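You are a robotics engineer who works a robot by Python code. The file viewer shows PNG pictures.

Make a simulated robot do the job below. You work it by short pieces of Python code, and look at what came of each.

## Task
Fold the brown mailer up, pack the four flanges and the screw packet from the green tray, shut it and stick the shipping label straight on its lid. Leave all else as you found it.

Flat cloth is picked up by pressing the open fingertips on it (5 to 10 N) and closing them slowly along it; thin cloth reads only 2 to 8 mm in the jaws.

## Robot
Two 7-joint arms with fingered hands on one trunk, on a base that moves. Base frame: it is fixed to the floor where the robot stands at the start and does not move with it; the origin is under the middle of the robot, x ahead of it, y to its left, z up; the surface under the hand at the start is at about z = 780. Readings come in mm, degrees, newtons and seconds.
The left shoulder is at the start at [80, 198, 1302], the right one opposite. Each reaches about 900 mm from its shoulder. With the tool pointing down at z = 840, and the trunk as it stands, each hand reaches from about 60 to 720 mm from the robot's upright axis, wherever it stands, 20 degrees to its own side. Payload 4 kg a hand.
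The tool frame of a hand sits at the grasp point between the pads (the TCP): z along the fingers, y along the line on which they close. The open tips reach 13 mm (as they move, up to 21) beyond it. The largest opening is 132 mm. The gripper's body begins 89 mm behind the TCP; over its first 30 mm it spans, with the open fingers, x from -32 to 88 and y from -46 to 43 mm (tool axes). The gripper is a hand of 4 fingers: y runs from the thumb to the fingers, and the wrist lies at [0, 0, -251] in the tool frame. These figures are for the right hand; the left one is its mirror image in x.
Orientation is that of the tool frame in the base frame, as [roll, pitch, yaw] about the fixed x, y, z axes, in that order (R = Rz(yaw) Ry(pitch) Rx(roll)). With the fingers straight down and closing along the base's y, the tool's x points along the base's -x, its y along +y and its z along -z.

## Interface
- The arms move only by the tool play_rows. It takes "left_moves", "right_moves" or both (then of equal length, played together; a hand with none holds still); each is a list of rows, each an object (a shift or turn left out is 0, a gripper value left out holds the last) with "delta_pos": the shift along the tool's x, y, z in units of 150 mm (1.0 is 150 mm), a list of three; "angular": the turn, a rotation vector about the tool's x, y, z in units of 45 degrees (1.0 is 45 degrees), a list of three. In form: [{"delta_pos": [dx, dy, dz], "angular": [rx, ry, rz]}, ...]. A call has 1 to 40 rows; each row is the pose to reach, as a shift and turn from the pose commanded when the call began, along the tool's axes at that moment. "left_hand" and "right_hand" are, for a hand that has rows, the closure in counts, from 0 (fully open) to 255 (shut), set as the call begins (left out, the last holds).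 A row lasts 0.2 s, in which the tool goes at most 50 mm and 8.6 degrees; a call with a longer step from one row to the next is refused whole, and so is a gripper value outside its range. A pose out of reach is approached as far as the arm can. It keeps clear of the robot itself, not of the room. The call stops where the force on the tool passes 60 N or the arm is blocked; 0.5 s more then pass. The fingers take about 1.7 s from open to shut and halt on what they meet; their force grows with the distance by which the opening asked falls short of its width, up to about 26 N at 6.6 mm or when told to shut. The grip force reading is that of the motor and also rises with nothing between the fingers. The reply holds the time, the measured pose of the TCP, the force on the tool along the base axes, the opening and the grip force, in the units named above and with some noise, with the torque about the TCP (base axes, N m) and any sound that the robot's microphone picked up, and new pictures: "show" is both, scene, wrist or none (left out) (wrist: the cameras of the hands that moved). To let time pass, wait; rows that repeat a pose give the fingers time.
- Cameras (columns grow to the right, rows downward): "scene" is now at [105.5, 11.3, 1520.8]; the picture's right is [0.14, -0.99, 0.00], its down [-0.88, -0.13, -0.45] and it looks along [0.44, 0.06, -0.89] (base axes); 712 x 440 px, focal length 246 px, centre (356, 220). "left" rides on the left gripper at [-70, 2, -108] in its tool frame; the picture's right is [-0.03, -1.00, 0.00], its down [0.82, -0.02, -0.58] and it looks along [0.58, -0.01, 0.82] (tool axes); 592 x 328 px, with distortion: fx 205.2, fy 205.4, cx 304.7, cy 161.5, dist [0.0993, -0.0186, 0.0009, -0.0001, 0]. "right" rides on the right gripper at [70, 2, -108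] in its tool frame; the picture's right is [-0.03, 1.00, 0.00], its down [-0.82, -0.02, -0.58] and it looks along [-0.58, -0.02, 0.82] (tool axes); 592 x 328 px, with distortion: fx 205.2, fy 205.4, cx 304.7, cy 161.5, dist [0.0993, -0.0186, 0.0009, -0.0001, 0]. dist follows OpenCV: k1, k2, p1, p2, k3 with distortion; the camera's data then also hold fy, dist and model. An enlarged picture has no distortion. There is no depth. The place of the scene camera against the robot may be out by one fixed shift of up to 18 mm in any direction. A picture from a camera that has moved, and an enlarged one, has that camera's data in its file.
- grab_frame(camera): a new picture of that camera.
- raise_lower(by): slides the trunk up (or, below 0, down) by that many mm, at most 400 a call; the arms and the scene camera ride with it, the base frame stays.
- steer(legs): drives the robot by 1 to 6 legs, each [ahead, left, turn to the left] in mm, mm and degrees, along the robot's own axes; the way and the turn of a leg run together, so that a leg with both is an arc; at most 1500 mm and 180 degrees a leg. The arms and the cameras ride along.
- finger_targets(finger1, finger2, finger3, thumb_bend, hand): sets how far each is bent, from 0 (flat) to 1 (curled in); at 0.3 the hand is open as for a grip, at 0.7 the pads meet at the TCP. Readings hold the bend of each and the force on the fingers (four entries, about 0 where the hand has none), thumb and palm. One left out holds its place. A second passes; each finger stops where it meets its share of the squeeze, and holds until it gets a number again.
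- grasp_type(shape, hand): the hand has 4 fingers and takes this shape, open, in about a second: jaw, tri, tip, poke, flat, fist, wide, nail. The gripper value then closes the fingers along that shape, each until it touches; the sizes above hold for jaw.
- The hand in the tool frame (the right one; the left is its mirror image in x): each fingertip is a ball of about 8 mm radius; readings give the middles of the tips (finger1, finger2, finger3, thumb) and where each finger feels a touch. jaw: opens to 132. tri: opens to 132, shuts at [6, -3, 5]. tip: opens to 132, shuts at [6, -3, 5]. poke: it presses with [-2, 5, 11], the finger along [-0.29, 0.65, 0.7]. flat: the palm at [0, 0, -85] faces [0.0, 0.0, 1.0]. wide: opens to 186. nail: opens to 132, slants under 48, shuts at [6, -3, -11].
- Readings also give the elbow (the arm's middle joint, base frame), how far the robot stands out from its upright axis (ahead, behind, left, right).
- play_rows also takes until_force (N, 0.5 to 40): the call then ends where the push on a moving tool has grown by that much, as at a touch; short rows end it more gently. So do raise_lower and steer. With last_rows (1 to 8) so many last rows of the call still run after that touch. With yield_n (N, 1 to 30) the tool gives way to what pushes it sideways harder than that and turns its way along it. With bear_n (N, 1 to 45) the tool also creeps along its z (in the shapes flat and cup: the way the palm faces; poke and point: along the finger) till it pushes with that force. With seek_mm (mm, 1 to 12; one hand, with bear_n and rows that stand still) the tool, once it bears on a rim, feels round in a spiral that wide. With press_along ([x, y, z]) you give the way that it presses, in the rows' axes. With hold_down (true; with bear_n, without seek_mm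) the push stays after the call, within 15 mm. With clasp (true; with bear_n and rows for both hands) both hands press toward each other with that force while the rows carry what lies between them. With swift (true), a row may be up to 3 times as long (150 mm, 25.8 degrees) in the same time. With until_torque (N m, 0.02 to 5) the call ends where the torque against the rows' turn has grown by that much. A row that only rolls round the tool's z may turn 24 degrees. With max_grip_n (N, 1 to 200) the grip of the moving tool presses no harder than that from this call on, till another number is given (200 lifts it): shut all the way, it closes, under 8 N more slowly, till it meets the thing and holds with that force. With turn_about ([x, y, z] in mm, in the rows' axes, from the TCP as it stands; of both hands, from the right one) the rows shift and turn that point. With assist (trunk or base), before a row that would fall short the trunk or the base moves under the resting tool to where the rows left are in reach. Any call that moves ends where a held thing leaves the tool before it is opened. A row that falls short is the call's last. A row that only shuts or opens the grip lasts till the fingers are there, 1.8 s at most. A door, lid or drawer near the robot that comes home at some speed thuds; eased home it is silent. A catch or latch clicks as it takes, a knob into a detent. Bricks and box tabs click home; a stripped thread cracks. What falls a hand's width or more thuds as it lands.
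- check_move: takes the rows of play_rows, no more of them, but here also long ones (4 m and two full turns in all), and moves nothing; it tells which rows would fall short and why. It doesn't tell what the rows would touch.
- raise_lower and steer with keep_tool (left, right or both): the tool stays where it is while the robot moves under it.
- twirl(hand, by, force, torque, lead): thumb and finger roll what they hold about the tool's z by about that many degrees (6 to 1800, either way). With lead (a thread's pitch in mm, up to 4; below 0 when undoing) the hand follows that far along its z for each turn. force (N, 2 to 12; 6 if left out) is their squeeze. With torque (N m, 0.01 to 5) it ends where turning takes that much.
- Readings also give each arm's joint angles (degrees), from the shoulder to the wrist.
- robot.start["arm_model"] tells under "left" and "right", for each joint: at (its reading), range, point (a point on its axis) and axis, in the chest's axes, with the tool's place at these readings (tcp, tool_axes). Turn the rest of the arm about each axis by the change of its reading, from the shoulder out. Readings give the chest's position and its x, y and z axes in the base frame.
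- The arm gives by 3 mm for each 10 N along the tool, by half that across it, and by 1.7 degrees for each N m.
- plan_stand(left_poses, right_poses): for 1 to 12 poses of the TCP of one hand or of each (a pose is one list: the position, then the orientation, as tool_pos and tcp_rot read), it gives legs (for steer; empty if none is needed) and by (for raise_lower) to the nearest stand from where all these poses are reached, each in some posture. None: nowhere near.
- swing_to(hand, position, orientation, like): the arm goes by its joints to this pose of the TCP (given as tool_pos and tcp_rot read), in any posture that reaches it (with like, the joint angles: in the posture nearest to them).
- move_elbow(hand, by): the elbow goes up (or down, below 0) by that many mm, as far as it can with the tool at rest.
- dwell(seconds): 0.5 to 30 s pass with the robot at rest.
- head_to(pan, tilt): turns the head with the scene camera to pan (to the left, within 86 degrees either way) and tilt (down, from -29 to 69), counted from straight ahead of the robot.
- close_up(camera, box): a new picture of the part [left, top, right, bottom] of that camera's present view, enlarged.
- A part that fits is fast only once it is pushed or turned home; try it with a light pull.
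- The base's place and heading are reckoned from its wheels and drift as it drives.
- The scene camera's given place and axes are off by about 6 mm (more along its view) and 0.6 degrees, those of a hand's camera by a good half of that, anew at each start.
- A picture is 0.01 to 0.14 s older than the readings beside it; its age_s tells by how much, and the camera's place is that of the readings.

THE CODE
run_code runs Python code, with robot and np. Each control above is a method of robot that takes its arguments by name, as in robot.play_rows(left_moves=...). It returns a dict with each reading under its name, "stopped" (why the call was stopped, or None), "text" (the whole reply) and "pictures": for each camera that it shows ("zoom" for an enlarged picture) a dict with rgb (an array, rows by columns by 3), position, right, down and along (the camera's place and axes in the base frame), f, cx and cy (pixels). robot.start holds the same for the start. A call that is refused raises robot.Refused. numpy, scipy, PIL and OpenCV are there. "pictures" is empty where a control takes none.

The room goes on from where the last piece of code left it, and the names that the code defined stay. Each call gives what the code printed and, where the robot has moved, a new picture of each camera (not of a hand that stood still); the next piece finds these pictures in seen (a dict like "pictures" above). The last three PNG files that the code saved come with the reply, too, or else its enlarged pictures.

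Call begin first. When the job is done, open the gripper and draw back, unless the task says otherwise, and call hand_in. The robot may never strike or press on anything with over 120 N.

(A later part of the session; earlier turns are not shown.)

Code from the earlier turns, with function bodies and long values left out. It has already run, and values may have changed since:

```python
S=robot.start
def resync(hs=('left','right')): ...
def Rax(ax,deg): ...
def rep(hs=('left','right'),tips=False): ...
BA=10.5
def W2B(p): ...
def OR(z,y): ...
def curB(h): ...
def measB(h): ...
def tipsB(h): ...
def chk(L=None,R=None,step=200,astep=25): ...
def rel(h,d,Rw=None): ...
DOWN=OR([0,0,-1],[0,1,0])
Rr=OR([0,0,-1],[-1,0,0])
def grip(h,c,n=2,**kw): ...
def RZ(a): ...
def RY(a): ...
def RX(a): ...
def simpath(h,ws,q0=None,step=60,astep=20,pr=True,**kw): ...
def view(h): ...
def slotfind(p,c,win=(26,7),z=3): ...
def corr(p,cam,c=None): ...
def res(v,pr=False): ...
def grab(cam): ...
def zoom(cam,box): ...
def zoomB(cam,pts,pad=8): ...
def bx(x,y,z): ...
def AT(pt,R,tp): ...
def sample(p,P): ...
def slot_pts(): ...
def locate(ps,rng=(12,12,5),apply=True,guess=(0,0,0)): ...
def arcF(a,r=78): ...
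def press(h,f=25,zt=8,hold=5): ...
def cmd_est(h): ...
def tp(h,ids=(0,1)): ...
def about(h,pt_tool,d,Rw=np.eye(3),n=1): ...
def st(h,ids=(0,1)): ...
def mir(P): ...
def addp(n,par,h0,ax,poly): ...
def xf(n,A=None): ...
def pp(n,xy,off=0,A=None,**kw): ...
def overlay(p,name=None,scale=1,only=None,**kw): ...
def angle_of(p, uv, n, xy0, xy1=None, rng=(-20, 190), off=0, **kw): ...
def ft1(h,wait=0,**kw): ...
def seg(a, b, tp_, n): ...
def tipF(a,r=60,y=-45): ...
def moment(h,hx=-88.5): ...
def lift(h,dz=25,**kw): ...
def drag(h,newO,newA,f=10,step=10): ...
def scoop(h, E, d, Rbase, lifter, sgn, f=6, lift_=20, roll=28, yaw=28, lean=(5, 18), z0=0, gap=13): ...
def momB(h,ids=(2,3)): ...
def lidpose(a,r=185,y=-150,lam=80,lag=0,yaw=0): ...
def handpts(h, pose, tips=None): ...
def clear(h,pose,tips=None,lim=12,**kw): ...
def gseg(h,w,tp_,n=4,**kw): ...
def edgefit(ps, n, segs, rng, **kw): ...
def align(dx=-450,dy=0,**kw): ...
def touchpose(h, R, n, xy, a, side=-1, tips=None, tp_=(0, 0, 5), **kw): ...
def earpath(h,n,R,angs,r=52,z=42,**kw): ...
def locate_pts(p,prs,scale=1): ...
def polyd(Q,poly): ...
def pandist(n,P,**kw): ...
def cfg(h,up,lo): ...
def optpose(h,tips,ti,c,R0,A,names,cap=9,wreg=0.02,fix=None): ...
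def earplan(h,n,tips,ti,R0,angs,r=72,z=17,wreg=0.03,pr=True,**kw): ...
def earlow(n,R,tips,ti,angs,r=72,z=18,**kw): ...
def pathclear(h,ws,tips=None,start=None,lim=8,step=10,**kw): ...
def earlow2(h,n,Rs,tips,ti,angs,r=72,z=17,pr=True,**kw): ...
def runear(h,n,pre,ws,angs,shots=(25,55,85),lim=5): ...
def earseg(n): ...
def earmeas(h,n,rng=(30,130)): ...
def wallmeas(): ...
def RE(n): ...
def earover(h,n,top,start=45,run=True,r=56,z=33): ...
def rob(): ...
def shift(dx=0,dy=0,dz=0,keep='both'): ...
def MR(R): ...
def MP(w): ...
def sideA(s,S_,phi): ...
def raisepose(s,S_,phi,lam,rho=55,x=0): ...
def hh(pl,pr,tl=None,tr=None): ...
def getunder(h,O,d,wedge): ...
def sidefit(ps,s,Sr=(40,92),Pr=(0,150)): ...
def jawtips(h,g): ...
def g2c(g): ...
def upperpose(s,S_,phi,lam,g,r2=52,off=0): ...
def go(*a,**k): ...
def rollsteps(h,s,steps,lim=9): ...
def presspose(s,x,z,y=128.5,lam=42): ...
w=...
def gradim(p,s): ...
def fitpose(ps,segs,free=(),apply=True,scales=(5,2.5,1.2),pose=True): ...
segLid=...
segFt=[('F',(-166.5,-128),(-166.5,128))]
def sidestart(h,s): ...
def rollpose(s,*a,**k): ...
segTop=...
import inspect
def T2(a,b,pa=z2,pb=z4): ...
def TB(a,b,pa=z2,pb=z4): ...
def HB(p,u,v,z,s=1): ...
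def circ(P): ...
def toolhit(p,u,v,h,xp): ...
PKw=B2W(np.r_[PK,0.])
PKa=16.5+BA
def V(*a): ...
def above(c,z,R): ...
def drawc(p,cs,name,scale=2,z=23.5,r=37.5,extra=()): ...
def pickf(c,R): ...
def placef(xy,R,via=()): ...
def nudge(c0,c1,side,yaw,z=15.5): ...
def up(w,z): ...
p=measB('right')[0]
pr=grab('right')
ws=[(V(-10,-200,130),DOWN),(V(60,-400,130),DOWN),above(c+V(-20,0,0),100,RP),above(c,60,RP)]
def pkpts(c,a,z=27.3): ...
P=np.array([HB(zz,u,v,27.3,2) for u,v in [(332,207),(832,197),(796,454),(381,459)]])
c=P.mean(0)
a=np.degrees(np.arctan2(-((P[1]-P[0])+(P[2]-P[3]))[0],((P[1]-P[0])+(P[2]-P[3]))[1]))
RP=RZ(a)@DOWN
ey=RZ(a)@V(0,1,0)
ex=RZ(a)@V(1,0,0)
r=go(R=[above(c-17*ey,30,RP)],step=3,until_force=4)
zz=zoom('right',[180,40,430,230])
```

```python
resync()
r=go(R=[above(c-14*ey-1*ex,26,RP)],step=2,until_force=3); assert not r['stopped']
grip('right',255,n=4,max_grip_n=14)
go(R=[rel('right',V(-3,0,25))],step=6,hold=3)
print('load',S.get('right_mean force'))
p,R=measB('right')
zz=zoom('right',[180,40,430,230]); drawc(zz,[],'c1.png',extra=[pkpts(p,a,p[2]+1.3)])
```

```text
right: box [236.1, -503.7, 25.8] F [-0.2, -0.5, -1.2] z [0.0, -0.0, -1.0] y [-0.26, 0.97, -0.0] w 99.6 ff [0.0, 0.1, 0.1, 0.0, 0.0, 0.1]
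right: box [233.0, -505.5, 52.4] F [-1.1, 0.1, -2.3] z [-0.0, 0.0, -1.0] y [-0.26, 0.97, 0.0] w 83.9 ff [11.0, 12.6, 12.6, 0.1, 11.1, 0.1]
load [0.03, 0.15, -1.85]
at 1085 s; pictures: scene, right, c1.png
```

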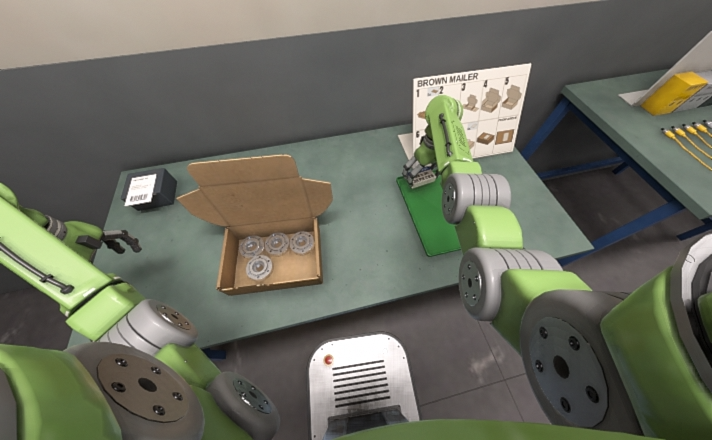

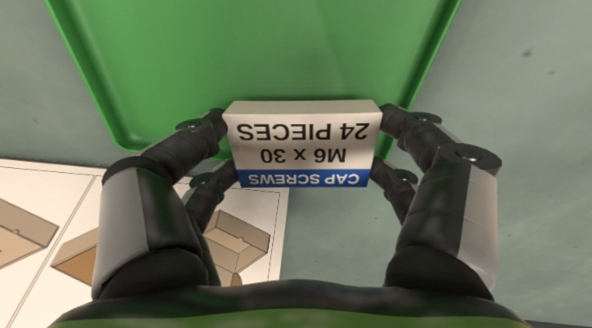

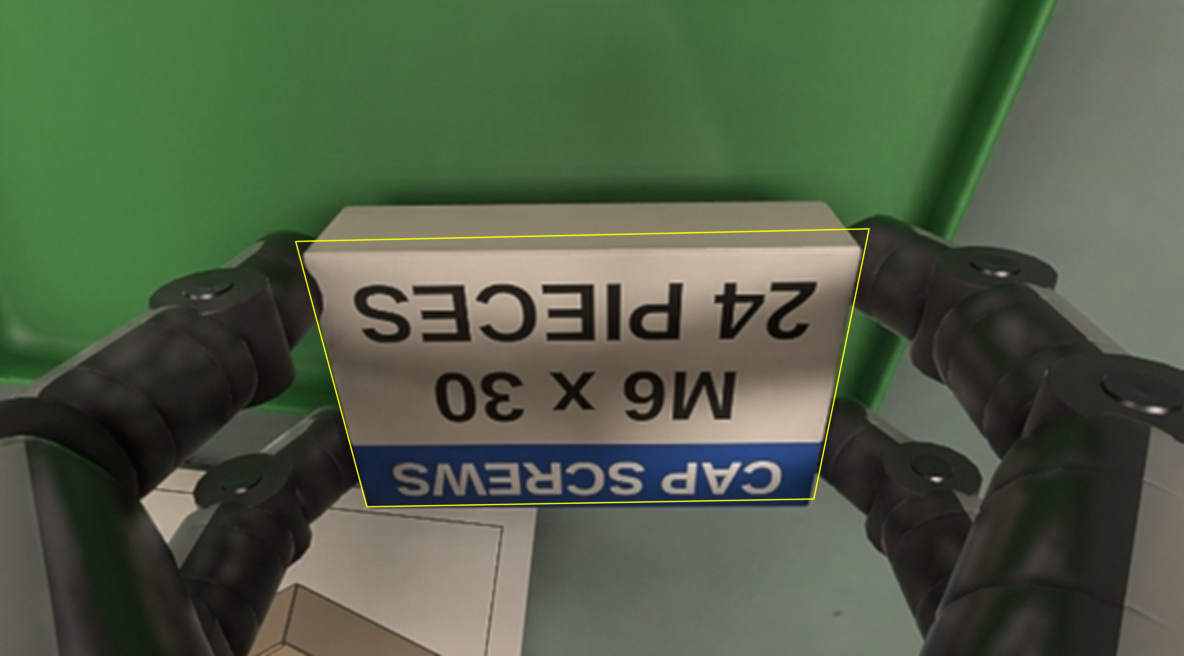

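```python
resync(); p,R=curB('right')
go(R=[(V(p[0]-20,p[1],90),R),(V(p[0]-70,p[1]+20,128),R)],step=20,quiet=True)
go(R=[(V(60,-400,128),DOWN),(V(-5,-230,128),DOWN),(V(-28.5,-45.5,128),DOWN)],step=30,quiet=True); resync()
go(R=[(V(-28.5,-45.5,100),DOWN)],step=15,quiet=True); resync()
pr=grab('right'); overlay(pr,'ov1.png',2)
r=go(R=[(V(-28.5,-45.5,58),DOWN)],step=8,until_force=3); assert not r['stopped']
resync(); r=go(R=[(V(-28.5,-45.5,21),DOWN)],step=4,until_force=3)
```

```text
right: box [-30.2, -45.5, 58.7] F [-0.6, 0.5, -1.5] z [0.0, -0.0, -1.0] y [0.01, 1.0, -0.0] w 83.7 ff [10.8, 12.8, 12.3, 0.0, 11.1, 0.0]
  >> touch row 10 
right: box [-27.6, -45.3, 25.8] F [-0.9, -0.5, 0.1] z [0.0, -0.01, -1.0] y [-0.01, 1.0, -0.01] w 83.7 ff [10.7, 12.9, 12.5, 0.0, 11.2, 0.0]
at 1096 s; pictures: scene, right, ov1.png
```

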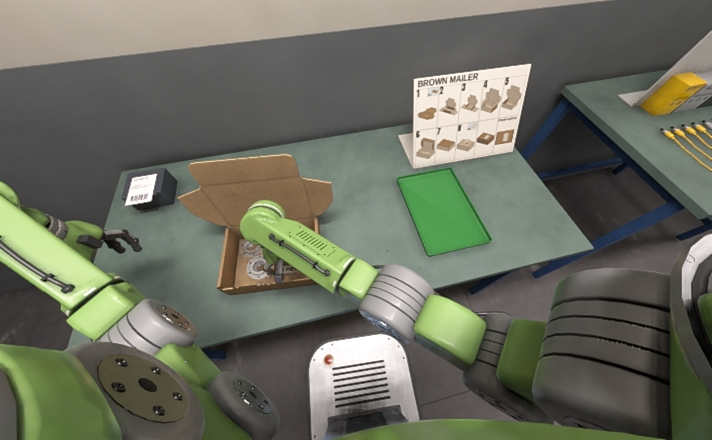

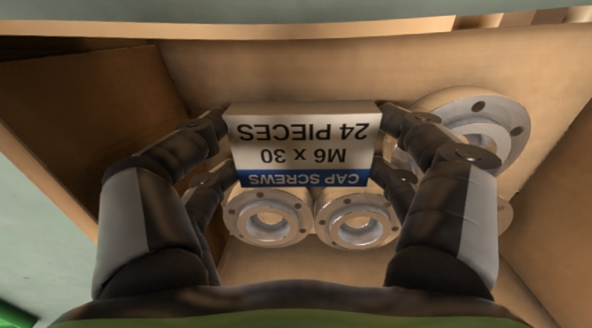

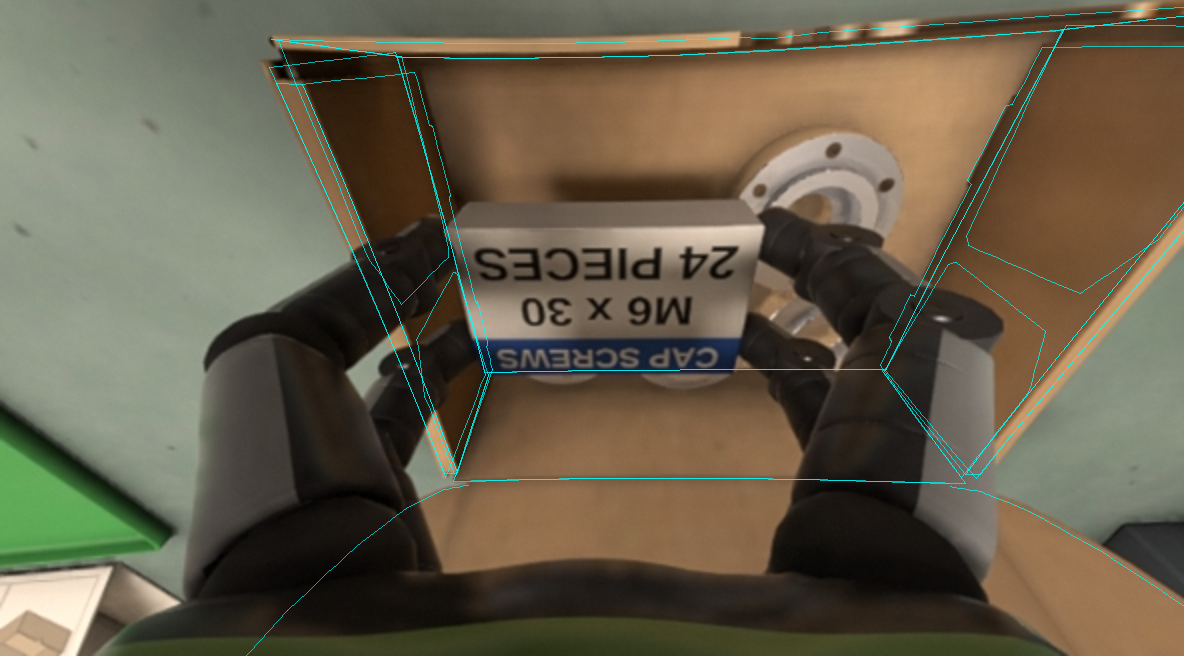

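```python
grip('right',g2c(110),n=3,max_grip_n=200); rep(('right',)); resync()
go(R=[(V(-27.6,-45,60),DOWN)],step=8,quiet=True)
go(R=[(V(-27,-45,120),DOWN),(V(-30,0,135),DOWN)],step=20,quiet=True)
go(R=[(V(-30,0,135),DOWN)],rh=10,hold=3,quiet=True)
pr=grab('right'); drawc(pr,[V(48,75),V(48.5,-1.5),V(42,-77.5),V(-22,49.5)],'c0.png',extra=[pkpts(V(-26,-45.5),0)])
```

```text
right: box [-27.6, -45.3, 26.0] F [1.4, -0.4, 0.8] z [0.0, -0.0, -1.0] y [-0.0, 1.0, -0.0] w 93.8 ff [0.0, 0.6, 0.0, 0.0, 0.0, 0.0]
at 1104 s; pictures: scene, right, c0.png
```

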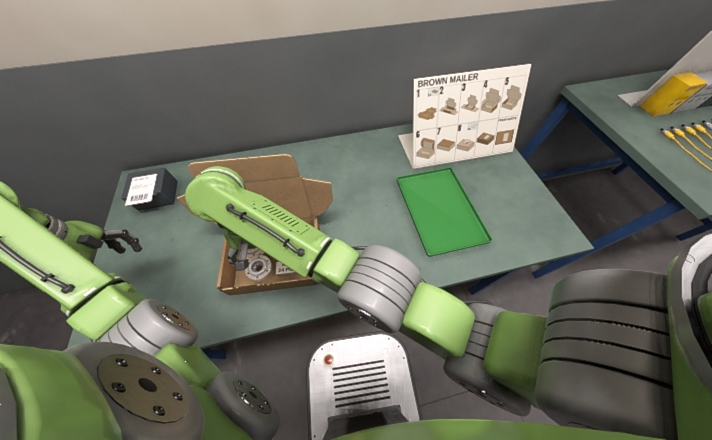

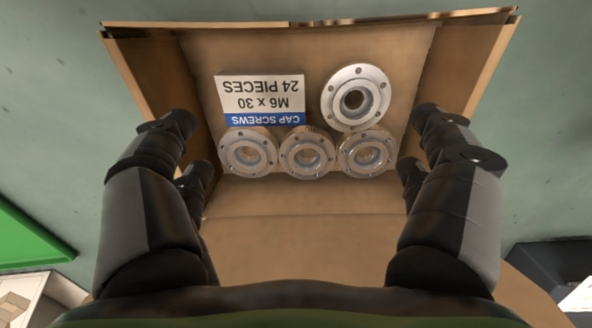

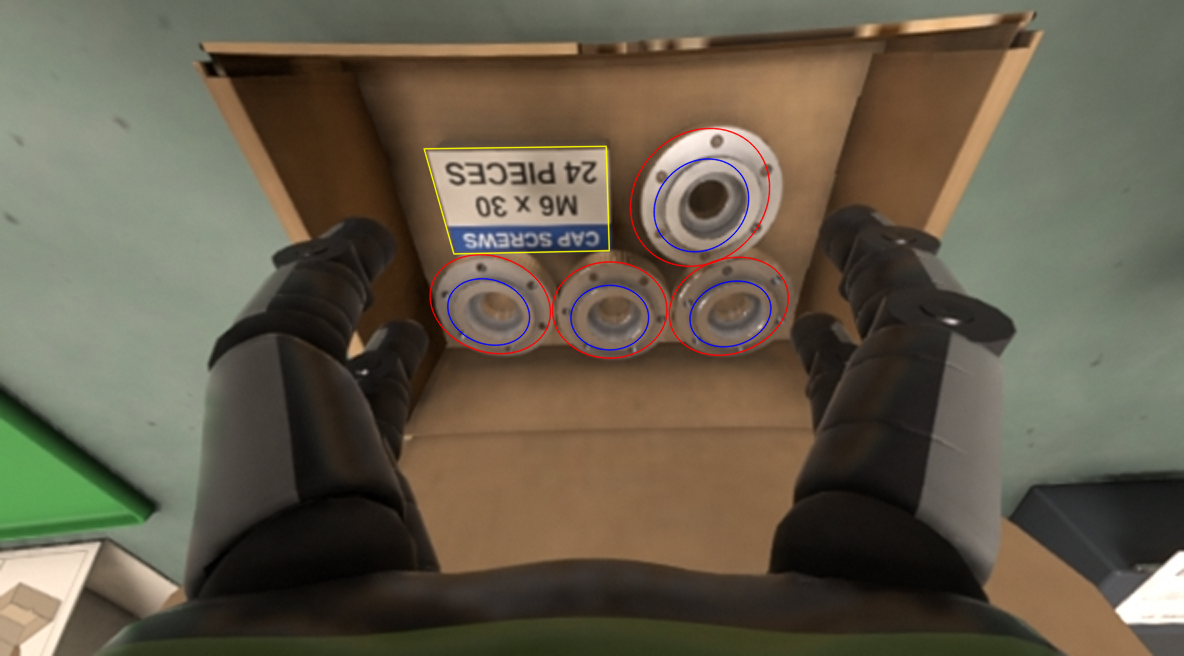

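```python
resync()
go(R=[(V(-30,-150,150),DOWN),(V(-10,-330,170),RZ(45)@DOWN),(V(-10,-480,175),Rr)],rh=120,step=40)
print(rob(),S['trunk travel left (down, up)'],S['stands out'])
for h in ('left','right'): print(h,[ (j['range']) for j in robot.start['arm_model'][h]['joints']] if 'joints' in robot.start['arm_model'][h] else robot.start['arm_model'][h].keys())
w=lidpose(86,213,-112); print(w[0].round(1),w[1].round(2))
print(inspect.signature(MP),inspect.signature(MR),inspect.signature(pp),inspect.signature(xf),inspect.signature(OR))
print(segTop,segLid,segFt)
```

```text
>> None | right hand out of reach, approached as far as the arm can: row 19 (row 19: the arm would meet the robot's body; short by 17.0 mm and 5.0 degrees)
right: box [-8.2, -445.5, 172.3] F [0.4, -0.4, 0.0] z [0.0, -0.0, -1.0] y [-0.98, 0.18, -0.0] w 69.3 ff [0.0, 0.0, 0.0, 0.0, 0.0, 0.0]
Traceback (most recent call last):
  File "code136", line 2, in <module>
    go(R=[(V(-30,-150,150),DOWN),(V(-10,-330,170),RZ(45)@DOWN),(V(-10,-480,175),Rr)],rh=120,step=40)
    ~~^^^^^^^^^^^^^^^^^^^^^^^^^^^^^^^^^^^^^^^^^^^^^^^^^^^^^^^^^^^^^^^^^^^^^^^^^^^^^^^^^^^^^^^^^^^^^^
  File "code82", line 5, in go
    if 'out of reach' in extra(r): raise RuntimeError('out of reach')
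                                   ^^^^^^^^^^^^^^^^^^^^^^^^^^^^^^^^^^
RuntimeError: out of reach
at 1108 s; pictures: scene, right
```

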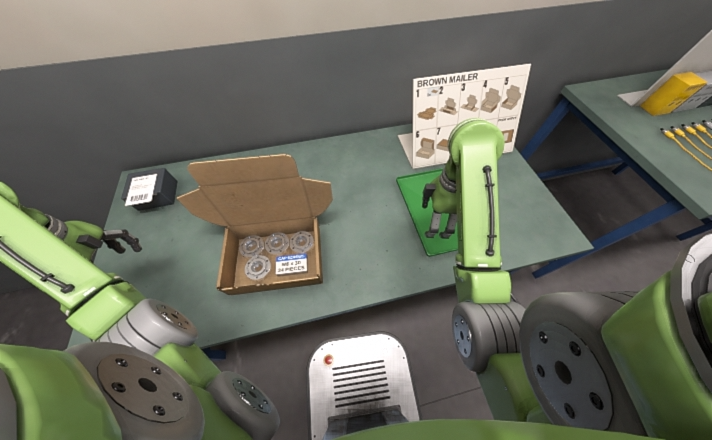

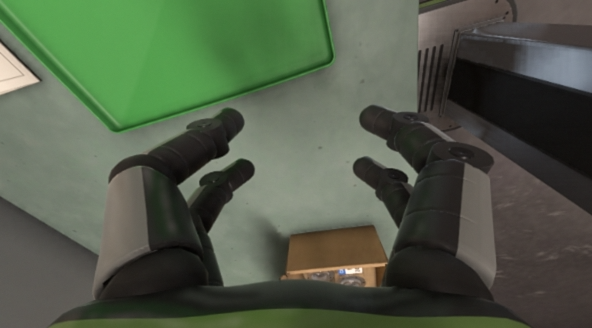

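```python
resync()
go(R=[(V(0,-480,130),Rr)],step=30)
print(S['right_joint angles'],S['left_joint angles'])
print(rob(),S['trunk travel left (down, up)'],S['stands out'])
am=robot.start['arm_model']
for h in ('left','right'): 
    a_=am[h]; print(h,[j['range'] for j in (a_['joints'] if isinstance(a_,dict) and 'joints' in a_ else a_)])
w=lidpose(86,213,-112); print(w[0].round(1),w[1].round(2))
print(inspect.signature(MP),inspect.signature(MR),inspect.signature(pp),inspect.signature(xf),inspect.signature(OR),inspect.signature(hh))
print(segTop,segLid,segFt)
```

```text
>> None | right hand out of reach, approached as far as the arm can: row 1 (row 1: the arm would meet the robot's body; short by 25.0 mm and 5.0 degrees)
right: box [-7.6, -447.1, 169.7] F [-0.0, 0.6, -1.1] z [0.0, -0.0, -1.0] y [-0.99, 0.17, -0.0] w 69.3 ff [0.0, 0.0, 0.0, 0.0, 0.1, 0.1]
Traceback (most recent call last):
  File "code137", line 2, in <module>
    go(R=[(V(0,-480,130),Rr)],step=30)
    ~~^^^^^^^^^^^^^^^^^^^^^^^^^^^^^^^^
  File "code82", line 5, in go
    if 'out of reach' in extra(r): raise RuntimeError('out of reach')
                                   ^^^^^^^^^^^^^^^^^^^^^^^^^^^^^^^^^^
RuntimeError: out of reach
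at 1108 s; pictures: scene
```

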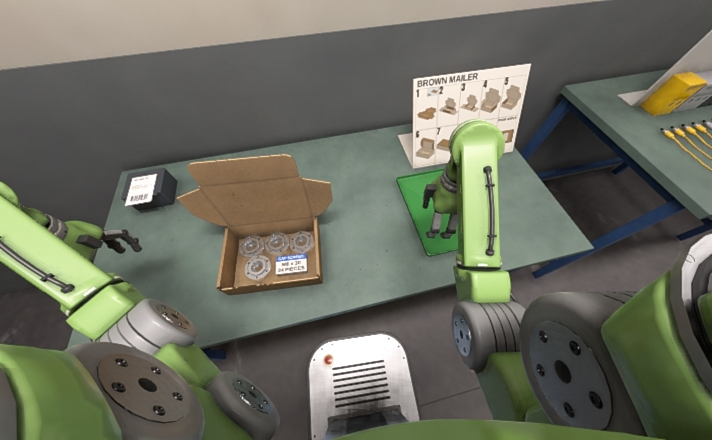

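```python
resync()
print(S['right_joint angles'],S['left_joint angles'],S['right_elbow'])
print(rob(),S['trunk travel left (down, up)'],S['stands out'])
am=robot.start['arm_model']
for h in ('left','right'): 
    a_=am[h]; print(h,[j['range'] for j in (a_['joints'] if isinstance(a_,dict) and 'joints' in a_ else a_)])
p,R=curB('right')
for d in [(60,0,0),(60,0,-30),(0,0,-40),(40,-40,-20)]:
    print(d); chk(R=[(p+V(*d),R)],step=15)
w=lidpose(86,213,-112); print(w[0].round(1),w[1].round(2))
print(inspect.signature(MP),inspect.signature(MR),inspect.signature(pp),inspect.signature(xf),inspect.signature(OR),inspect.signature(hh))
print(segTop,segLid,segFt)
```

```text
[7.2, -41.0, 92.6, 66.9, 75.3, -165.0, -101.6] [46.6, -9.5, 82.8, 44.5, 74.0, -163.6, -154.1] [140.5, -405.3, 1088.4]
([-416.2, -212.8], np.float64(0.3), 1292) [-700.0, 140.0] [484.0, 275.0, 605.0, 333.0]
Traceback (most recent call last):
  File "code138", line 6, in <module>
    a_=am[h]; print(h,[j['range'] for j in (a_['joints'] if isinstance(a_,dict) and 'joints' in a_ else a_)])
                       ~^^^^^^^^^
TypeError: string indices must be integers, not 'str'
at 1108 s; pictures: none, as the robot has not moved
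```

```python
print({k:(v['range'] if isinstance(v,dict) and 'range' in v else None) for k,v in am['right'].items()})
p,R=curB('right')
for d in [(60,0,0),(60,0,-30),(0,0,-40),(40,-40,-20)]:
    print(d); chk(R=[(p+V(*d),R)],step=15)
w=lidpose(86,213,-112); print(w[0].round(1),w[1].round(2))
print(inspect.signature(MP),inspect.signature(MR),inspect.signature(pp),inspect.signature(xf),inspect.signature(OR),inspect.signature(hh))
print(segTop,segLid,segFt)
```

```text
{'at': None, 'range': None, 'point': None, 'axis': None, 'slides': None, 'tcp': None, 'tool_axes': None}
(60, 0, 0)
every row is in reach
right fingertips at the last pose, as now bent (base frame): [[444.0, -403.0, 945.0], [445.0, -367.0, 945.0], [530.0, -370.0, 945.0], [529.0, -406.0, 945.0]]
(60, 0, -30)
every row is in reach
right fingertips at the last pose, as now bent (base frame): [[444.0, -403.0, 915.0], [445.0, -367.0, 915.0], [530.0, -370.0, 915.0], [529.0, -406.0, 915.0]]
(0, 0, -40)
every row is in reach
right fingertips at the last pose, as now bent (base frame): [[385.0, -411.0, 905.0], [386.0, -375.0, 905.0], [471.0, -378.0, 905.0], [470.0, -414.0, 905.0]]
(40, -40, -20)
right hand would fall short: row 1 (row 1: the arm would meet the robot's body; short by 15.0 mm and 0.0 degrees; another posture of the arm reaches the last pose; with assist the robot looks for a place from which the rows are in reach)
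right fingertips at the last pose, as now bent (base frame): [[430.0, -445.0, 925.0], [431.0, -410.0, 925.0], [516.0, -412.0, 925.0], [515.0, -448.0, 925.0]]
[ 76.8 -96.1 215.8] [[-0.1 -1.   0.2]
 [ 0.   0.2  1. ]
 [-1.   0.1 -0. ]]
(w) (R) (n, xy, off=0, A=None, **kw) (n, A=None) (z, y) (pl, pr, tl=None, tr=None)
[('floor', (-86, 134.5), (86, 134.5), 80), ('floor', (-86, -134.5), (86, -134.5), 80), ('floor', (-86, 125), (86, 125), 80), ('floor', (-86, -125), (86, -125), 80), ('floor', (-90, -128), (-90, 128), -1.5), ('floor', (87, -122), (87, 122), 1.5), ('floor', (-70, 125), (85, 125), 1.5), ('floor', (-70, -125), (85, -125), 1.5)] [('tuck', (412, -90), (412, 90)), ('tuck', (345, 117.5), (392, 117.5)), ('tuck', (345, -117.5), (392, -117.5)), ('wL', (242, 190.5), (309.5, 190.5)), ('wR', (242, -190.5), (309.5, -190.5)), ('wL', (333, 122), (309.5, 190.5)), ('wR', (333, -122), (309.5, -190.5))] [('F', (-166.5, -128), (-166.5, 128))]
at 1108 s; pictures: scene
```

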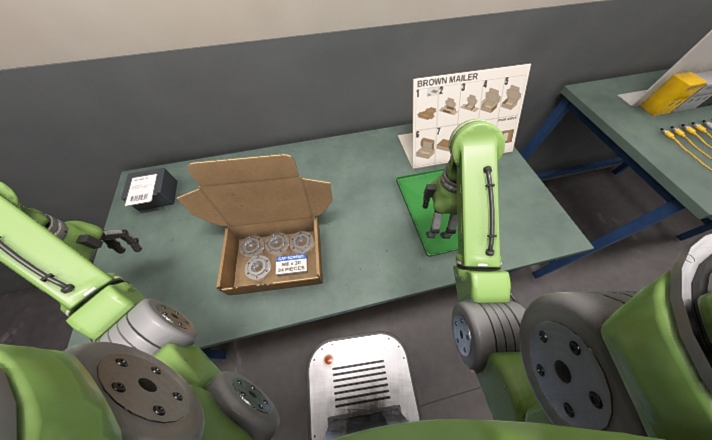

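```python
print(am['right']['range'],am['left']['range'])
go(R=[(p+V(25,0,-45),R)],step=15)
pL,RL=curB('left'); go(L=[(V(0,240,150),RL)],step=20)
shift(0,0,70,keep='both'); resync()
print(S['right_joint angles'],S['left_joint angles'],rob())
align(-440,0); resync(); rep(); print(rob())
r=robot.head_to(pan=0,tilt=55); S.update({k:v for k,v in r.items() if k!='pictures'})
ps=grab('scene'); fitpose([ps],segTop,apply=True); resync(); overlay(ps,'ov2.png',2)
```

```text
[[-107.0, 107.0], [-66.0, 124.0], [-26.0, 95.0], [2.0, 147.0], [-164.0, 164.0], [-164.0, 164.0], [-172.0, 172.0]] [[-107.0, 107.0], [-66.0, 124.0], [-26.0, 95.0], [2.0, 147.0], [-164.0, 164.0], [-164.0, 164.0], [-172.0, 172.0]]
right: box [17.9, -445.7, 123.3] F [-0.1, 0.3, 0.5] z [0.0, -0.0, -1.0] y [-0.99, 0.17, -0.0] w 69.3 ff [0.1, 0.0, 0.1, 0.0, 0.1, 0.1]
left: box [1.0, 240.2, 148.6] F [-0.4, 0.2, -0.4] z [-0.01, 0.0, -1.0] y [-1.0, 0.01, 0.01] w 70.1 ff [0.1, 0.0, 0.1, 0.0, 0.0, 0.1]
None right hand out of reach, approached as far as the arm can: row 1
([-416.2, -212.8], np.float64(0.3), 1308)
[6.6, -33.0, 80.1, 64.1, 57.0, -144.0, -119.3] [36.3, -11.3, 71.3, 53.7, 62.5, -150.7, -155.3] ([-416.2, -212.8], np.float64(0.3), 1308)
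None  [-445.4, -1.4, 0.0] 0.5
left: box [-23.7, 451.5, 146.2] F [-0.1, 0.4, 0.3] z [-0.0, -0.01, -1.0] y [-1.0, 0.02, 0.0] w 70.1 ff [0.0, 0.0, 0.0, 0.0, 0.0, 0.0]
right: box [-8.4, -234.6, 124.3] F [-0.5, 0.4, 0.6] z [0.0, -0.0, -1.0] y [-0.98, 0.18, -0.0] w 69.3 ff [0.1, 0.1, 0.1, 0.0, 0.1, 0.0]
([-445.4, -1.4], np.float64(0.5), 1308)
fit [0.6 3.9 0.2] {} 13.54
at 1117 s; pictures: scene, right, left, ov2.png
```

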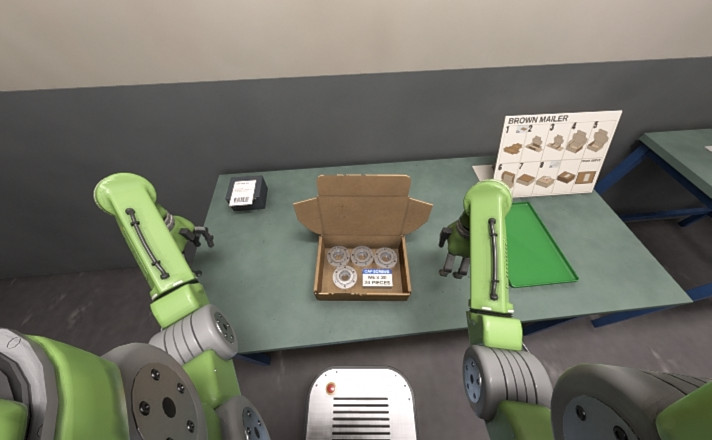

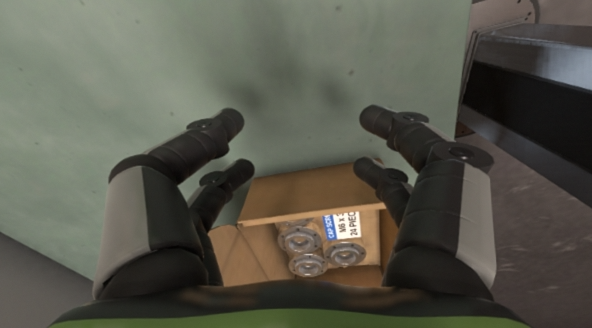

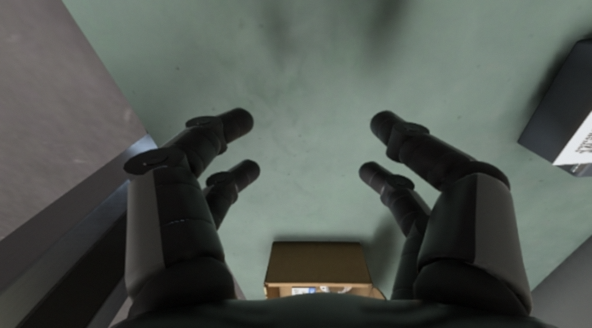

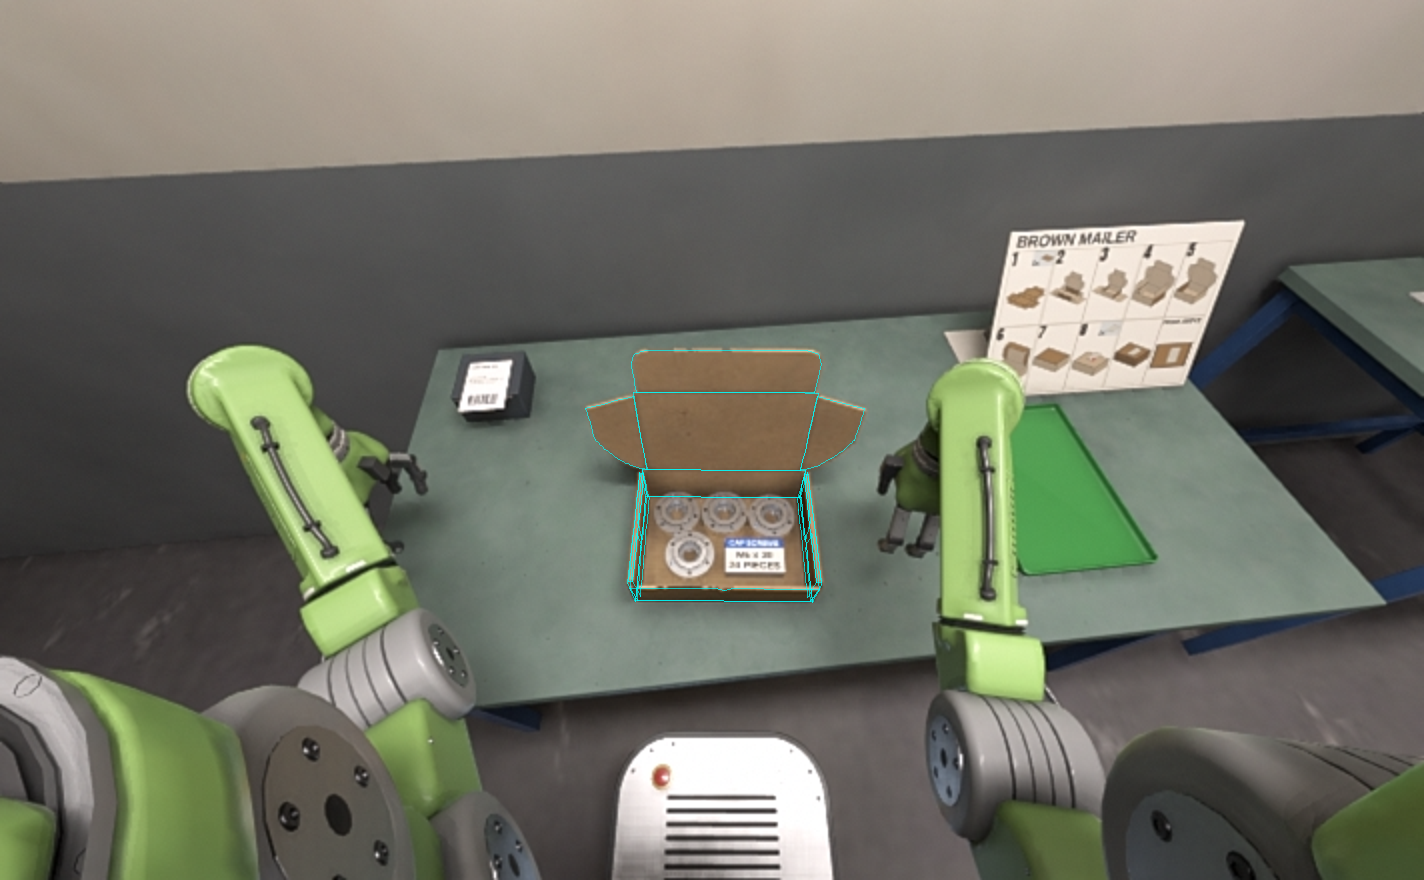

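```python
def lidfr(**kw):
    o=pp('lid',(167,0),0,**kw); u=pp('lid',(168,0),0,**kw)-o; n=pp('lid',(167,0),1,**kw)-o
    return o,u,n
Y=V(0,1,0)
def holdL(y=108,r=135,**kw):
    o,u,n=lidfr(**kw); R=OR(-Y,n); return AT(o+r*u+y*Y,R,V(0,0,5))
def tuckR(th,y=-100,r=50,gap=0,cam=1,lag=0,**kw):
    # right hand from the side, closed jaw; cam=+1: camera away from the tuck, -1: camera side pushes
    P=pp('tuck',(340+r,y),-9.7-gap,tuck=th,**kw)
    o=pp('tuck',(340,0),0,tuck=th-lag,**kw); nt=pp('tuck',(340,0),1,tuck=th-lag,**kw)-o
    x=-nt*cam; R=np.c_[x,np.cross(Y,x),Y]
    return AT(P,R,V(-18*cam,0,5))
def cornerR(w,u0=126,d=43,g=62,mA=0,gapB=0,beta=0,**kw):
    o,u,n=lidfr(**kw); wr=np.radians(w)
    Bn=d*np.sin(wr)-(9.7+gapB)*np.cos(wr); By=-122-d*np.cos(wr)-(9.7+gapB)*np.sin(wr)
    An=-9.7-mA; Ay=By+np.sqrt(g*g-(Bn-An)**2)
    B=o+u0*u+Bn*n+By*Y; A=o+u0*u+An*n+Ay*Y
    ty=(B-A)/g; m=np.cross(ty,u); m=m if m@(n+Y)>0 else -m
    tz=-u*np.cos(np.radians(beta))+m*np.sin(np.radians(beta))
    R=OR(tz,ty); return AT((A+B)/2,R,V(-18,0,5))
print(lidfr())
tc=jawtips('right',16); 
w=holdL(); print(w[0].round(0),w[1].round(2)); print(clear('left',w,jawtips('left',50)))
for dz in (0,60,110):
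    print('dz',dz)
    simpath('left',[(V(0,380,190),RX(-40)@Rr),holdL(260),holdL()],dz=dz)
    for cam in (1,-1):
        ws=[(V(0,-260,220),RX(45)@Rr),tuckR(0,-200,gap=10,cam=cam)]+[tuckR(t,cam=cam) for t in (0,60,115)]
        simpath('right',ws,dz=dz)
for cam in (1,-1):
    for t in (0,40,80,115): print(cam,t,clear('right',tuckR(t,cam=cam),tc,lim=15,tuck=t))
```

```text
(array([94.3,  0. , 79.8]), array([0.1, 0. , 1. ]), array([-1. ,  0. ,  0.1]))
[104. 113. 214.] [[ 0.1 -1.  -0. ]
 [-0.   0.  -1. ]
 [ 1.   0.1 -0. ]]
{'wL': (11, 50)}
dz 0
   left [0.0, 380.0, 190.0] err 7.4 [  44.    7.   83.    4.  105. -162. -141.]
   left [104.3, 265.0, 214.4] err 20.0 [  35.   70.  -14.    4.  143. -162. -139.]
   left [104.3, 113.0, 214.4] err 26.0 [  19.   74.  -24.    4.  137. -147. -155.]
   right [0.0, -260.0, 220.0] err 19.3 [  33.  -18.   93.   27.  118. -162. -123.]
   right [148.4, -205.0, 299.4] err 42.6 [  27.   48.  -12.   70.  162. -162. -170.]
   right [138.4, -105.0, 300.1] err 50.8 [  17.   47.  -12.   72.  162. -162. -170.]
   right [81.3, -105.0, 303.3] err 150.1 [  18.   34.  -12.  120.  157. -162. -170.]
   right [50.5, -105.0, 260.5] err 279.4 [  15.   27.   -6.  145.  148. -162. -170.]
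   right [0.0, -260.0, 220.0] err 19.3 [  33.  -18.   93.   27.  118. -162. -123.]
   right [148.4, -205.0, 299.4] err 29.9 [  27.   39.   36.    4.  152. -156.  -30.]
   right [138.4, -105.0, 300.1] err 0.0 [  17.   18.   53.   17.  141. -136.  -37.]
   right [81.3, -105.0, 303.3] err 0.0 [  19.    1.   58.   39.  146. -140.  -85.]
   right [50.5, -105.0, 260.5] err 0.0 [  21.   -4.   49.   50.  148. -143. -139.]
dz 60
   left [0.0, 380.0, 190.0] err 0.0 [  43.   10.   68.   11.   98. -156. -150.]
   left [104.3, 265.0, 214.4] err 21.2 [  35.   57.  -12.   19.  139. -156. -140.]
   left [104.3, 113.0, 214.4] err 7.5 [  20.   35.   -4.   45.  140. -141. -136.]
   right [0.0, -260.0, 220.0] err 0.0 [  33.  -15.   87.   23.  110. -157. -133.]
   right [148.4, -205.0, 299.4] err 66.5 [  28.   43.  -12.   69.  159. -162. -170.]
   right [138.4, -105.0, 300.1] err 70.1 [  18.   43.  -12.   72.  158. -162. -170.]
   right [81.3, -105.0, 303.3] err 174.7 [  17.   30.  -12.  119.  152. -162. -170.]
   right [50.5, -105.0, 260.5] err 308.3 [  12.   23.   -9.  145.  139. -162. -170.]
   right [0.0, -260.0, 220.0] err 0.0 [  33.  -15.   87.   23.  110. -157. -133.]
   right [148.4, -205.0, 299.4] err 15.3 [  27.   53.   10.    6.  144. -152.  -46.]
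   right [138.4, -105.0, 300.1] err 0.0 [  17.   23.   39.   19.  138. -136.  -44.]
   right [81.3, -105.0, 303.3] err 0.0 [  19.    5.   43.   42.  144. -140.  -91.]
   right [50.5, -105.0, 260.5] err 0.0 [  21.    3.   34.   51.  145. -143. -147.]
dz 110
   left [0.0, 380.0, 190.0] err 0.0 [  43.   12.   55.   19.   91. -148. -158.]
   left [104.3, 265.0, 214.4] err 38.0 [  36.   54.  -12.   19.  126. -144. -154.]
   left [104.3, 113.0, 214.4] err 24.8 [  20.   50.  -12.   19.  128. -134. -162.]
   right [0.0, -260.0, 220.0] err 0.0 [  33.  -13.   74.   30.  102. -150. -142.]
   right [148.4, -205.0, 299.4] err 88.9 [  28.   41.  -12.   69.  154. -162. -170.]
   right [138.4, -105.0, 300.1] err 90.4 [  18.   40.  -12.   72.  153. -162. -170.]
   right [81.3, -105.0, 303.3] err 196.5 [  17.   27.  -12.  117.  147. -162. -170.]
   right [50.5, -105.0, 260.5] err 332.1 [   8.   20.  -12.  145.  130. -162. -170.]
   right [0.0, -260.0, 220.0] err 0.0 [  33.  -13.   74.   30.  102. -150. -142.]
   right [148.4, -205.0, 299.4] err 10.4 [  27.   59.  -12.   19.  136. -145.  -54.]
   right [138.4, -105.0, 300.1] err 0.0 [  17.   39.   -4.   44.  138. -136.  -46.]
   right [81.3, -105.0, 303.3] err 0.0 [  19.   24.   -1.   66.  144. -140.  -93.]
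   right [50.5, -105.0, 260.5] err 0.0 [  21.   21.   -5.   67.  144. -143. -152.]
1 0 {'lid': (10, 17), 'tuck': (0, 15), 'wR': (14, 19)}
1 40 {'lid': (10, 17), 'tuck': (0, 15)}
1 80 {'lid': (10, 17), 'tuck': (0, 25), 'wR': (15, 18)}
1 115 {'lid': (10, 17), 'tuck': (0, 25), 'wR': (11, 18)}
-1 0 {'lid': (10, 41), 'tuck': (0, 39), 'wR': (14, 43)}
-1 40 {'lid': (10, 41), 'tuck': (0, 39)}
-1 80 {'lid': (10, 41), 'tuck': (0, 1), 'wR': (15, 42)}
-1 115 {'lid': (10, 41), 'tuck': (0, 1), 'wR': (11, 42)}
at 1117 s; pictures: none, as the robot has not moved
```

```python
dxy=(50,0)
t62=jawtips('right',62); t62L=jawtips('left',62)
for dz in (40,100):
    print('dz',dz)
    simpath('left',[(V(20,380,190),RX(-40)@Rr),holdL(250),holdL()],dz=dz,dxy=dxy)
    ws=[(V(20,-260,220),RX(45)@Rr),(V(90,-215,300),tuckR(0,cam=-1)[1]),tuckR(0,-200,gap=10,cam=-1)]+[tuckR(t,cam=-1) for t in (0,60,115)]
    simpath('right',ws,dz=dz,dxy=dxy)
    print(' wing'); simpath('right',[(V(20,-260,200),Rr)]+[cornerR(w,mA=8) for w in (0,30,60,100)],dz=dz,dxy=dxy)
for w in (0,30,60,93,100): print(w,cornerR(w,mA=6)[0].round(0),cornerR(w,mA=6)[1][:,1].round(2),clear('right',cornerR(w,mA=6),t62,lim=15,tuck=85,wR=w))
print('closing')
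for dz,dxy in ((100,(50,0)),(60,(0,0))):
    simpath('right',[cornerR(93,lid=l,beta=b) for l,b in ((0,0),(20,15),(40,30),(58,45))],dz=dz,dxy=dxy)
for l,b in ((0,0),(20,15),(40,30),(58,45)): print(l,clear('right',cornerR(93,lid=l,beta=b),t62,lim=15,tuck=85,wR=93,lid=l))
```

```text
dz 40
   left [20.0, 380.0, 190.0] err 0.0 [  46.    3.   82.    5.  101. -161. -148.]
   left [104.3, 255.0, 214.4] err 22.0 [  37.   25.   39.    4.  146. -162. -131.]
   left [104.3, 113.0, 214.4] err 7.7 [  22.    4.   53.   15.  141. -145. -137.]
   right [20.0, -260.0, 220.0] err 12.4 [  36.  -26.   93.   31.  115. -162. -128.]
   right [90.0, -215.0, 300.0] err 39.0 [  34.   -1.   77.    4.  156. -162.  -26.]
   right [148.4, -205.0, 299.4] err 1.7 [  29.   22.   51.    4.  156. -162.  -27.]
   right [138.4, -105.0, 300.1] err 0.0 [  19.    3.   63.   18.  142. -140.  -38.]
   right [81.3, -105.0, 303.3] err 0.0 [  21.  -13.   65.   39.  148. -145.  -86.]
   right [50.5, -105.0, 260.5] err 0.0 [  23.  -15.   55.   50.  150. -149. -141.]
 wing
   right [20.0, -260.0, 200.0] err 0.0 [  10.  -39.   89.   65.   64. -153. -126.]
   right [135.5, -136.6, 208.1] err 33.3 [  -9.    3.   65.   46.   73. -162. -170.]
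   right [121.9, -146.1, 209.1] err 3.2 [  -7.   -2.   71.   44.   72. -160. -162.]
   right [107.2, -148.2, 210.2] err 0.0 [  -7.   -8.   79.   41.   68. -156. -142.]
   right [92.5, -139.1, 211.3] err 0.0 [  -8.  -14.   88.   36.   63. -150. -114.]
dz 100
   left [20.0, 380.0, 190.0] err 0.0 [  46.    4.   65.   18.   95. -154. -155.]
   left [104.3, 255.0, 214.4] err 12.6 [  37.   53.  -12.   17.  140. -162. -142.]
   left [104.3, 113.0, 214.4] err 0.0 [  22.   25.   -1.   49.  141. -145. -136.]
   right [20.0, -260.0, 220.0] err 0.0 [  35.  -22.   83.   30.  106. -155. -139.]
   right [90.0, -215.0, 300.0] err 27.3 [  34.    7.   62.    4.  151. -162.  -34.]
   right [148.4, -205.0, 299.4] err 0.0 [  29.   32.   31.    6.  149. -159.  -40.]
   right [138.4, -105.0, 300.1] err 0.0 [  19.    9.   47.   21.  139. -139.  -45.]
   right [81.3, -105.0, 303.3] err 0.0 [  21.   -6.   49.   43.  146. -145.  -93.]
   right [50.5, -105.0, 260.5] err 0.0 [  23.   -7.   38.   51.  147. -148. -149.]
 wing
   right [20.0, -260.0, 200.0] err 0.0 [  10.  -35.   75.   69.   54. -140. -135.]
   right [135.5, -136.6, 208.1] err 33.3 [  -9.   12.   33.   69.   73. -162. -170.]
   right [121.9, -146.1, 209.1] err 3.2 [  -7.    5.   41.   66.   72. -161. -161.]
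   right [107.2, -148.2, 210.2] err 0.0 [  -7.   -1.   50.   63.   70. -159. -140.]
   right [92.5, -139.1, 211.3] err 0.0 [  -8.   -8.   60.   59.   66. -154. -111.]
0 [ 135. -136.  208.] [-0.1 -1.   0. ] {'lid': (6, 24), 'tuck': (8, 31), 'wR': (-2, 15)}
30 [ 121. -145.  209.] [-0.5 -0.9  0. ] {'lid': (6, 24), 'wR': (0, 12)}
60 [ 107. -146.  210.] [-0.8 -0.6  0.1] {'lid': (6, 24), 'wR': (0, 12)}
93 [  96. -137.  211.] [-0.9 -0.3  0.1] {'lid': (6, 24), 'tuck': (10, 20), 'wR': (0, 12)}
100 [  95. -133.  211.] [-1.  -0.3  0.1] {'lid': (6, 24), 'tuck': (5, 20), 'wR': (0, 12)}
closing
   right [96.4, -128.9, 211.0] err 0.0 [ -10.  -10.   68.   49.   59. -145. -143.]
   right [53.1, -129.5, 199.2] err 0.0 [  -3.  -31.   64.   78.   59. -129. -160.]
   right [17.3, -129.0, 173.8] err 8.8 [   7.   -4.  -12.  133.   72. -127. -170.]
   right [-4.9, -127.4, 142.0] err 58.2 [  14.   -1.  -12.  127.   92. -141. -170.]
   right [96.4, -128.9, 211.0] err 0.0 [  -9.    5.   64.   40.   62. -149. -141.]
   right [53.1, -129.5, 199.2] err 0.0 [  -2.  -18.   65.   70.   65. -137. -154.]
   right [17.3, -129.0, 173.8] err 0.0 [   7.  -15.   27.  108.   73. -127. -170.]
   right [-4.9, -127.4, 142.0] err 40.5 [  13.    5.  -12.  126.   91. -138. -170.]
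0 {'lid': (0, 24), 'tuck': (13, 20), 'wR': (0, 12)}
20 {'lid': (0, 24), 'wR': (0, 12)}
40 {'lid': (0, 24), 'wR': (0, 12)}
58 {'lid': (0, 24), 'wR': (0, 12)}
at 1117 s; pictures: none, as the robot has not moved
```

```python
def holdL(y=108,r=132,yaw=10,pit=8,**kw):
    o,u,n=lidfr(**kw); R=Rax(u,yaw)@Rax(n,-pit)@OR(-Y,n); return AT(o+r*u+y*Y,R,V(0,0,5))
def flip(w): return (w[0],w[1]@RZ(180))
def cR(*a,**k): return flip(cornerR(*a,**k))
w=holdL(); print(w[0].round(0),w[1].round(2))
for t in (0,90,118): print(t,clear('left',w,jawtips('left',19),lim=15,tuck=t))
dxy=(50,0); dz=100
simpath('left',[(V(20,380,190),RX(-30)@Rr),holdL(260,yaw=25,pit=25),holdL(205,yaw=20,pit=15),holdL()],dz=dz,dxy=dxy)
def yawed(w,a,tp=V(18,0,5)):
    P=w[0]+w[1]@tp; return AT(P,RZ(a)@w[1],tp)
T0=tuckR(0,cam=-1)
ws=[(V(30,-260,220),RX(30)@RZ(45)@DOWN),(V(110,-245,295),RZ(-25)@RX(-15)@T0[1]),yawed(tuckR(0,-170,gap=22,cam=-1),-15),tuckR(0,gap=10,cam=-1)]+[tuckR(t,cam=-1) for t in (0,60,115)]+[tuckR(70,gap=15,cam=-1)]
simpath('right',ws,dz=dz,dxy=dxy)
print('wing'); simpath('right',[(V(40,-260,230),DOWN)]+[cR(w,mA=8) for w in (0,30,60,100)],dz=dz,dxy=dxy)
for w in (0,30,60,93,100): print(w,clear('right',cR(w,mA=6),t62,lim=20,tuck=85,wR=w))
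print('closing')
for dz,dxy in ((100,(50,0)),(100,(10,0))):
    simpath('right',[(V(40,-260,230),DOWN)]+[cR(93,lid=l,beta=b) for l,b in ((0,0),(20,15),(40,30),(58,45))],dz=dz,dxy=dxy)
for l,b in ((0,0),(20,15),(40,30),(58,45)): 
    w=cR(93,lid=l,beta=b); print(l,clear('right',w,t62,lim=15,tuck=85,wR=93,lid=l),hh(MP(w),w,t62L,t62))
```

```text
[103. 113. 212.] [[ 0.1 -1.   0.2]
 [-0.1 -0.2 -1. ]
 [ 1.   0.1 -0.1]]
0 {'lid': (-1, 36), 'tuck': (15, 12), 'wL': (3, 36)}
90 {'lid': (-1, 36), 'tuck': (10, 16), 'wL': (3, 36)}
118 {'lid': (-1, 36), 'tuck': (-6, 16), 'wL': (3, 36)}
   left [20.0, 380.0, 190.0] err 0.0 [  43.   -5.   69.   30.   86. -151. -154.]
   left [102.3, 264.1, 213.7] err 0.0 [  40.  -10.   67.   25.  106. -127. -146.]
   left [102.5, 209.5, 212.8] err 0.0 [  36.   -9.   63.   22.  115. -127. -149.]
   left [103.3, 112.9, 212.2] err 0.0 [  23.   -6.   57.   19.  121. -125. -153.]
   right [30.0, -260.0, 220.0] err 0.0 [  28.  -29.   89.   38.   85. -144.  -99.]
   right [110.0, -245.0, 295.0] err 0.0 [  39.  -17.   91.    4.  116. -125.  -57.]
   right [158.5, -179.5, 298.5] err 0.0 [  29.    6.   62.    4.  132. -129.  -59.]
   right [148.4, -105.0, 299.4] err 0.0 [  19.   14.   53.    4.  136. -137.  -54.]
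   right [138.4, -105.0, 300.1] err 0.0 [  19.   11.   56.    4.  136. -138.  -53.]
   right [81.3, -105.0, 303.3] err 0.0 [  21.   -9.   63.   26.  143. -144.  -99.]
   right [50.5, -105.0, 260.5] err 0.0 [  23.  -11.   51.   38.  145. -147. -154.]
   right [79.0, -105.0, 311.8] err 0.0 [  22.  -11.   63.   29.  144. -145. -107.]
wing
   right [40.0, -260.0, 230.0] err 0.0 [   9.  -38.   93.   51.   51. -135.  -49.]
   right [135.5, -136.6, 208.1] err 0.0 [  -8.   -2.   75.   26.   48. -130.  -28.]
   right [121.9, -146.1, 209.1] err 0.0 [  -7.   -7.   81.   24.   47. -129.   -7.]
   right [107.2, -148.2, 210.2] err 0.0 [  -7.  -12.   88.   22.   46. -127.   16.]
   right [92.5, -139.1, 211.3] err 0.0 [  -8.  -17.   93.   21.   45. -126.   48.]
0 {'lid': (6, 0), 'tuck': (8, 7), 'wR': (-2, 39)}
30 {'lid': (6, 0), 'tuck': (16, 6), 'wR': (0, 36)}
60 {'lid': (6, 0), 'wR': (0, 36)}
93 {'lid': (6, 0), 'tuck': (10, 44), 'wR': (0, 36)}
100 {'lid': (6, 0), 'tuck': (5, 44), 'wR': (0, 36)}
closing
   right [40.0, -260.0, 230.0] err 0.0 [   9.  -38.   93.   51.   51. -135.  -49.]
   right [96.4, -128.9, 211.0] err 0.0 [ -10.  -15.   89.   24.   46. -128.   25.]
   right [53.1, -129.5, 199.2] err 0.0 [  -3.  -45.   90.   56.   50. -113.    9.]
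   right [17.3, -129.0, 173.8] err 0.0 [  8. -58.  80.  74.  57. -97. -18.]
   right [-4.9, -127.4, 142.0] err 0.0 [ 20. -57.  69.  73.  73. -95. -47.]
   right [40.0, -260.0, 230.0] err 0.0 [   9.  -25.   88.   43.   50. -134.  -48.]
   right [96.4, -128.9, 211.0] err 0.0 [  -9.   -2.   81.   17.   45. -125.   22.]
   right [53.1, -129.5, 199.2] err 0.0 [  -2.  -33.   88.   45.   49. -112.    8.]
   right [17.3, -129.0, 173.8] err 0.0 [  7. -49.  80.  64.  57. -97. -17.]
   right [-4.9, -127.4, 142.0] err 0.0 [ 17. -49.  70.  65.  72. -93. -44.]
0 {'lid': (0, 0), 'tuck': (13, 44), 'wR': (0, 36)} 93
20 {'lid': (0, 0), 'wR': (0, 36)} 149
40 {'lid': (0, 0), 'wR': (0, 36)} 176
58 {'lid': (0, 0), 'wR': (0, 36)} 178
at 1117 s; pictures: none, as the robot has not moved
```

```python
for y,r_,pit in ((113,125,5),(112,120,5)):
    print([clear('left',holdL(y,r_,pit=pit),jawtips('left',19),lim=15,tuck=t) for t in (105,118)])
resync()
go(R=[(V(-5,-260,115),curB('right')[1])],L=[(V(-10,420,110),Rr)],quiet=True)
r=robot.raise_lower(by=100); S.update({k:v for k,v in r.items() if k!='pictures'})
align(-395,0); resync(); rep(); print(rob())
wsL=[(V(40,380,200),RX(-30)@Rr),holdL(260,125,yaw=25,pit=25),holdL(215,125,yaw=18,pit=12)]
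print(pathclear('left',wsL,jawtips('left',70),lim=20))
chk(L=wsL+[holdL(113,125,pit=5)])
```

```text
[{'lid': (-1, 36), 'tuck': (11, 15), 'wL': (1, 36)}, {'lid': (-1, 36), 'tuck': (2, 15), 'wL': (1, 36)}]
[{'lid': (-1, 36), 'tuck': (15, 16), 'wL': (1, 36)}, {'lid': (-1, 36), 'tuck': (6, 16), 'wL': (1, 36)}]
None  [-388.3, -0.3, 0.0] -0.1
left: box [54.4, 422.5, 204.4] F [-0.3, -0.7, -0.1] z [-0.01, 0.0, -1.0] y [-1.0, 0.0, 0.01] w 70.1 ff [0.0, 0.0, 0.1, 0.1, 0.0, 0.0]
right: box [57.9, -256.8, 211.5] F [0.6, 0.3, 0.2] z [-0.01, -0.0, -1.0] y [-0.98, 0.18, 0.01] w 69.3 ff [0.1, 0.1, 0.1, 0.0, 0.0, 0.1]
([-388.3, -0.3], np.float64(-0.1), 1406)
  clearance: {}
{}
every row is in reach
left fingertips at the last pose, as now bent (base frame): [[409.0, 164.0, 974.0], [413.0, 161.0, 1010.0], [494.0, 187.0, 1004.0], [491.0, 191.0, 967.0]]
at 1121 s; pictures: scene, right, left
```

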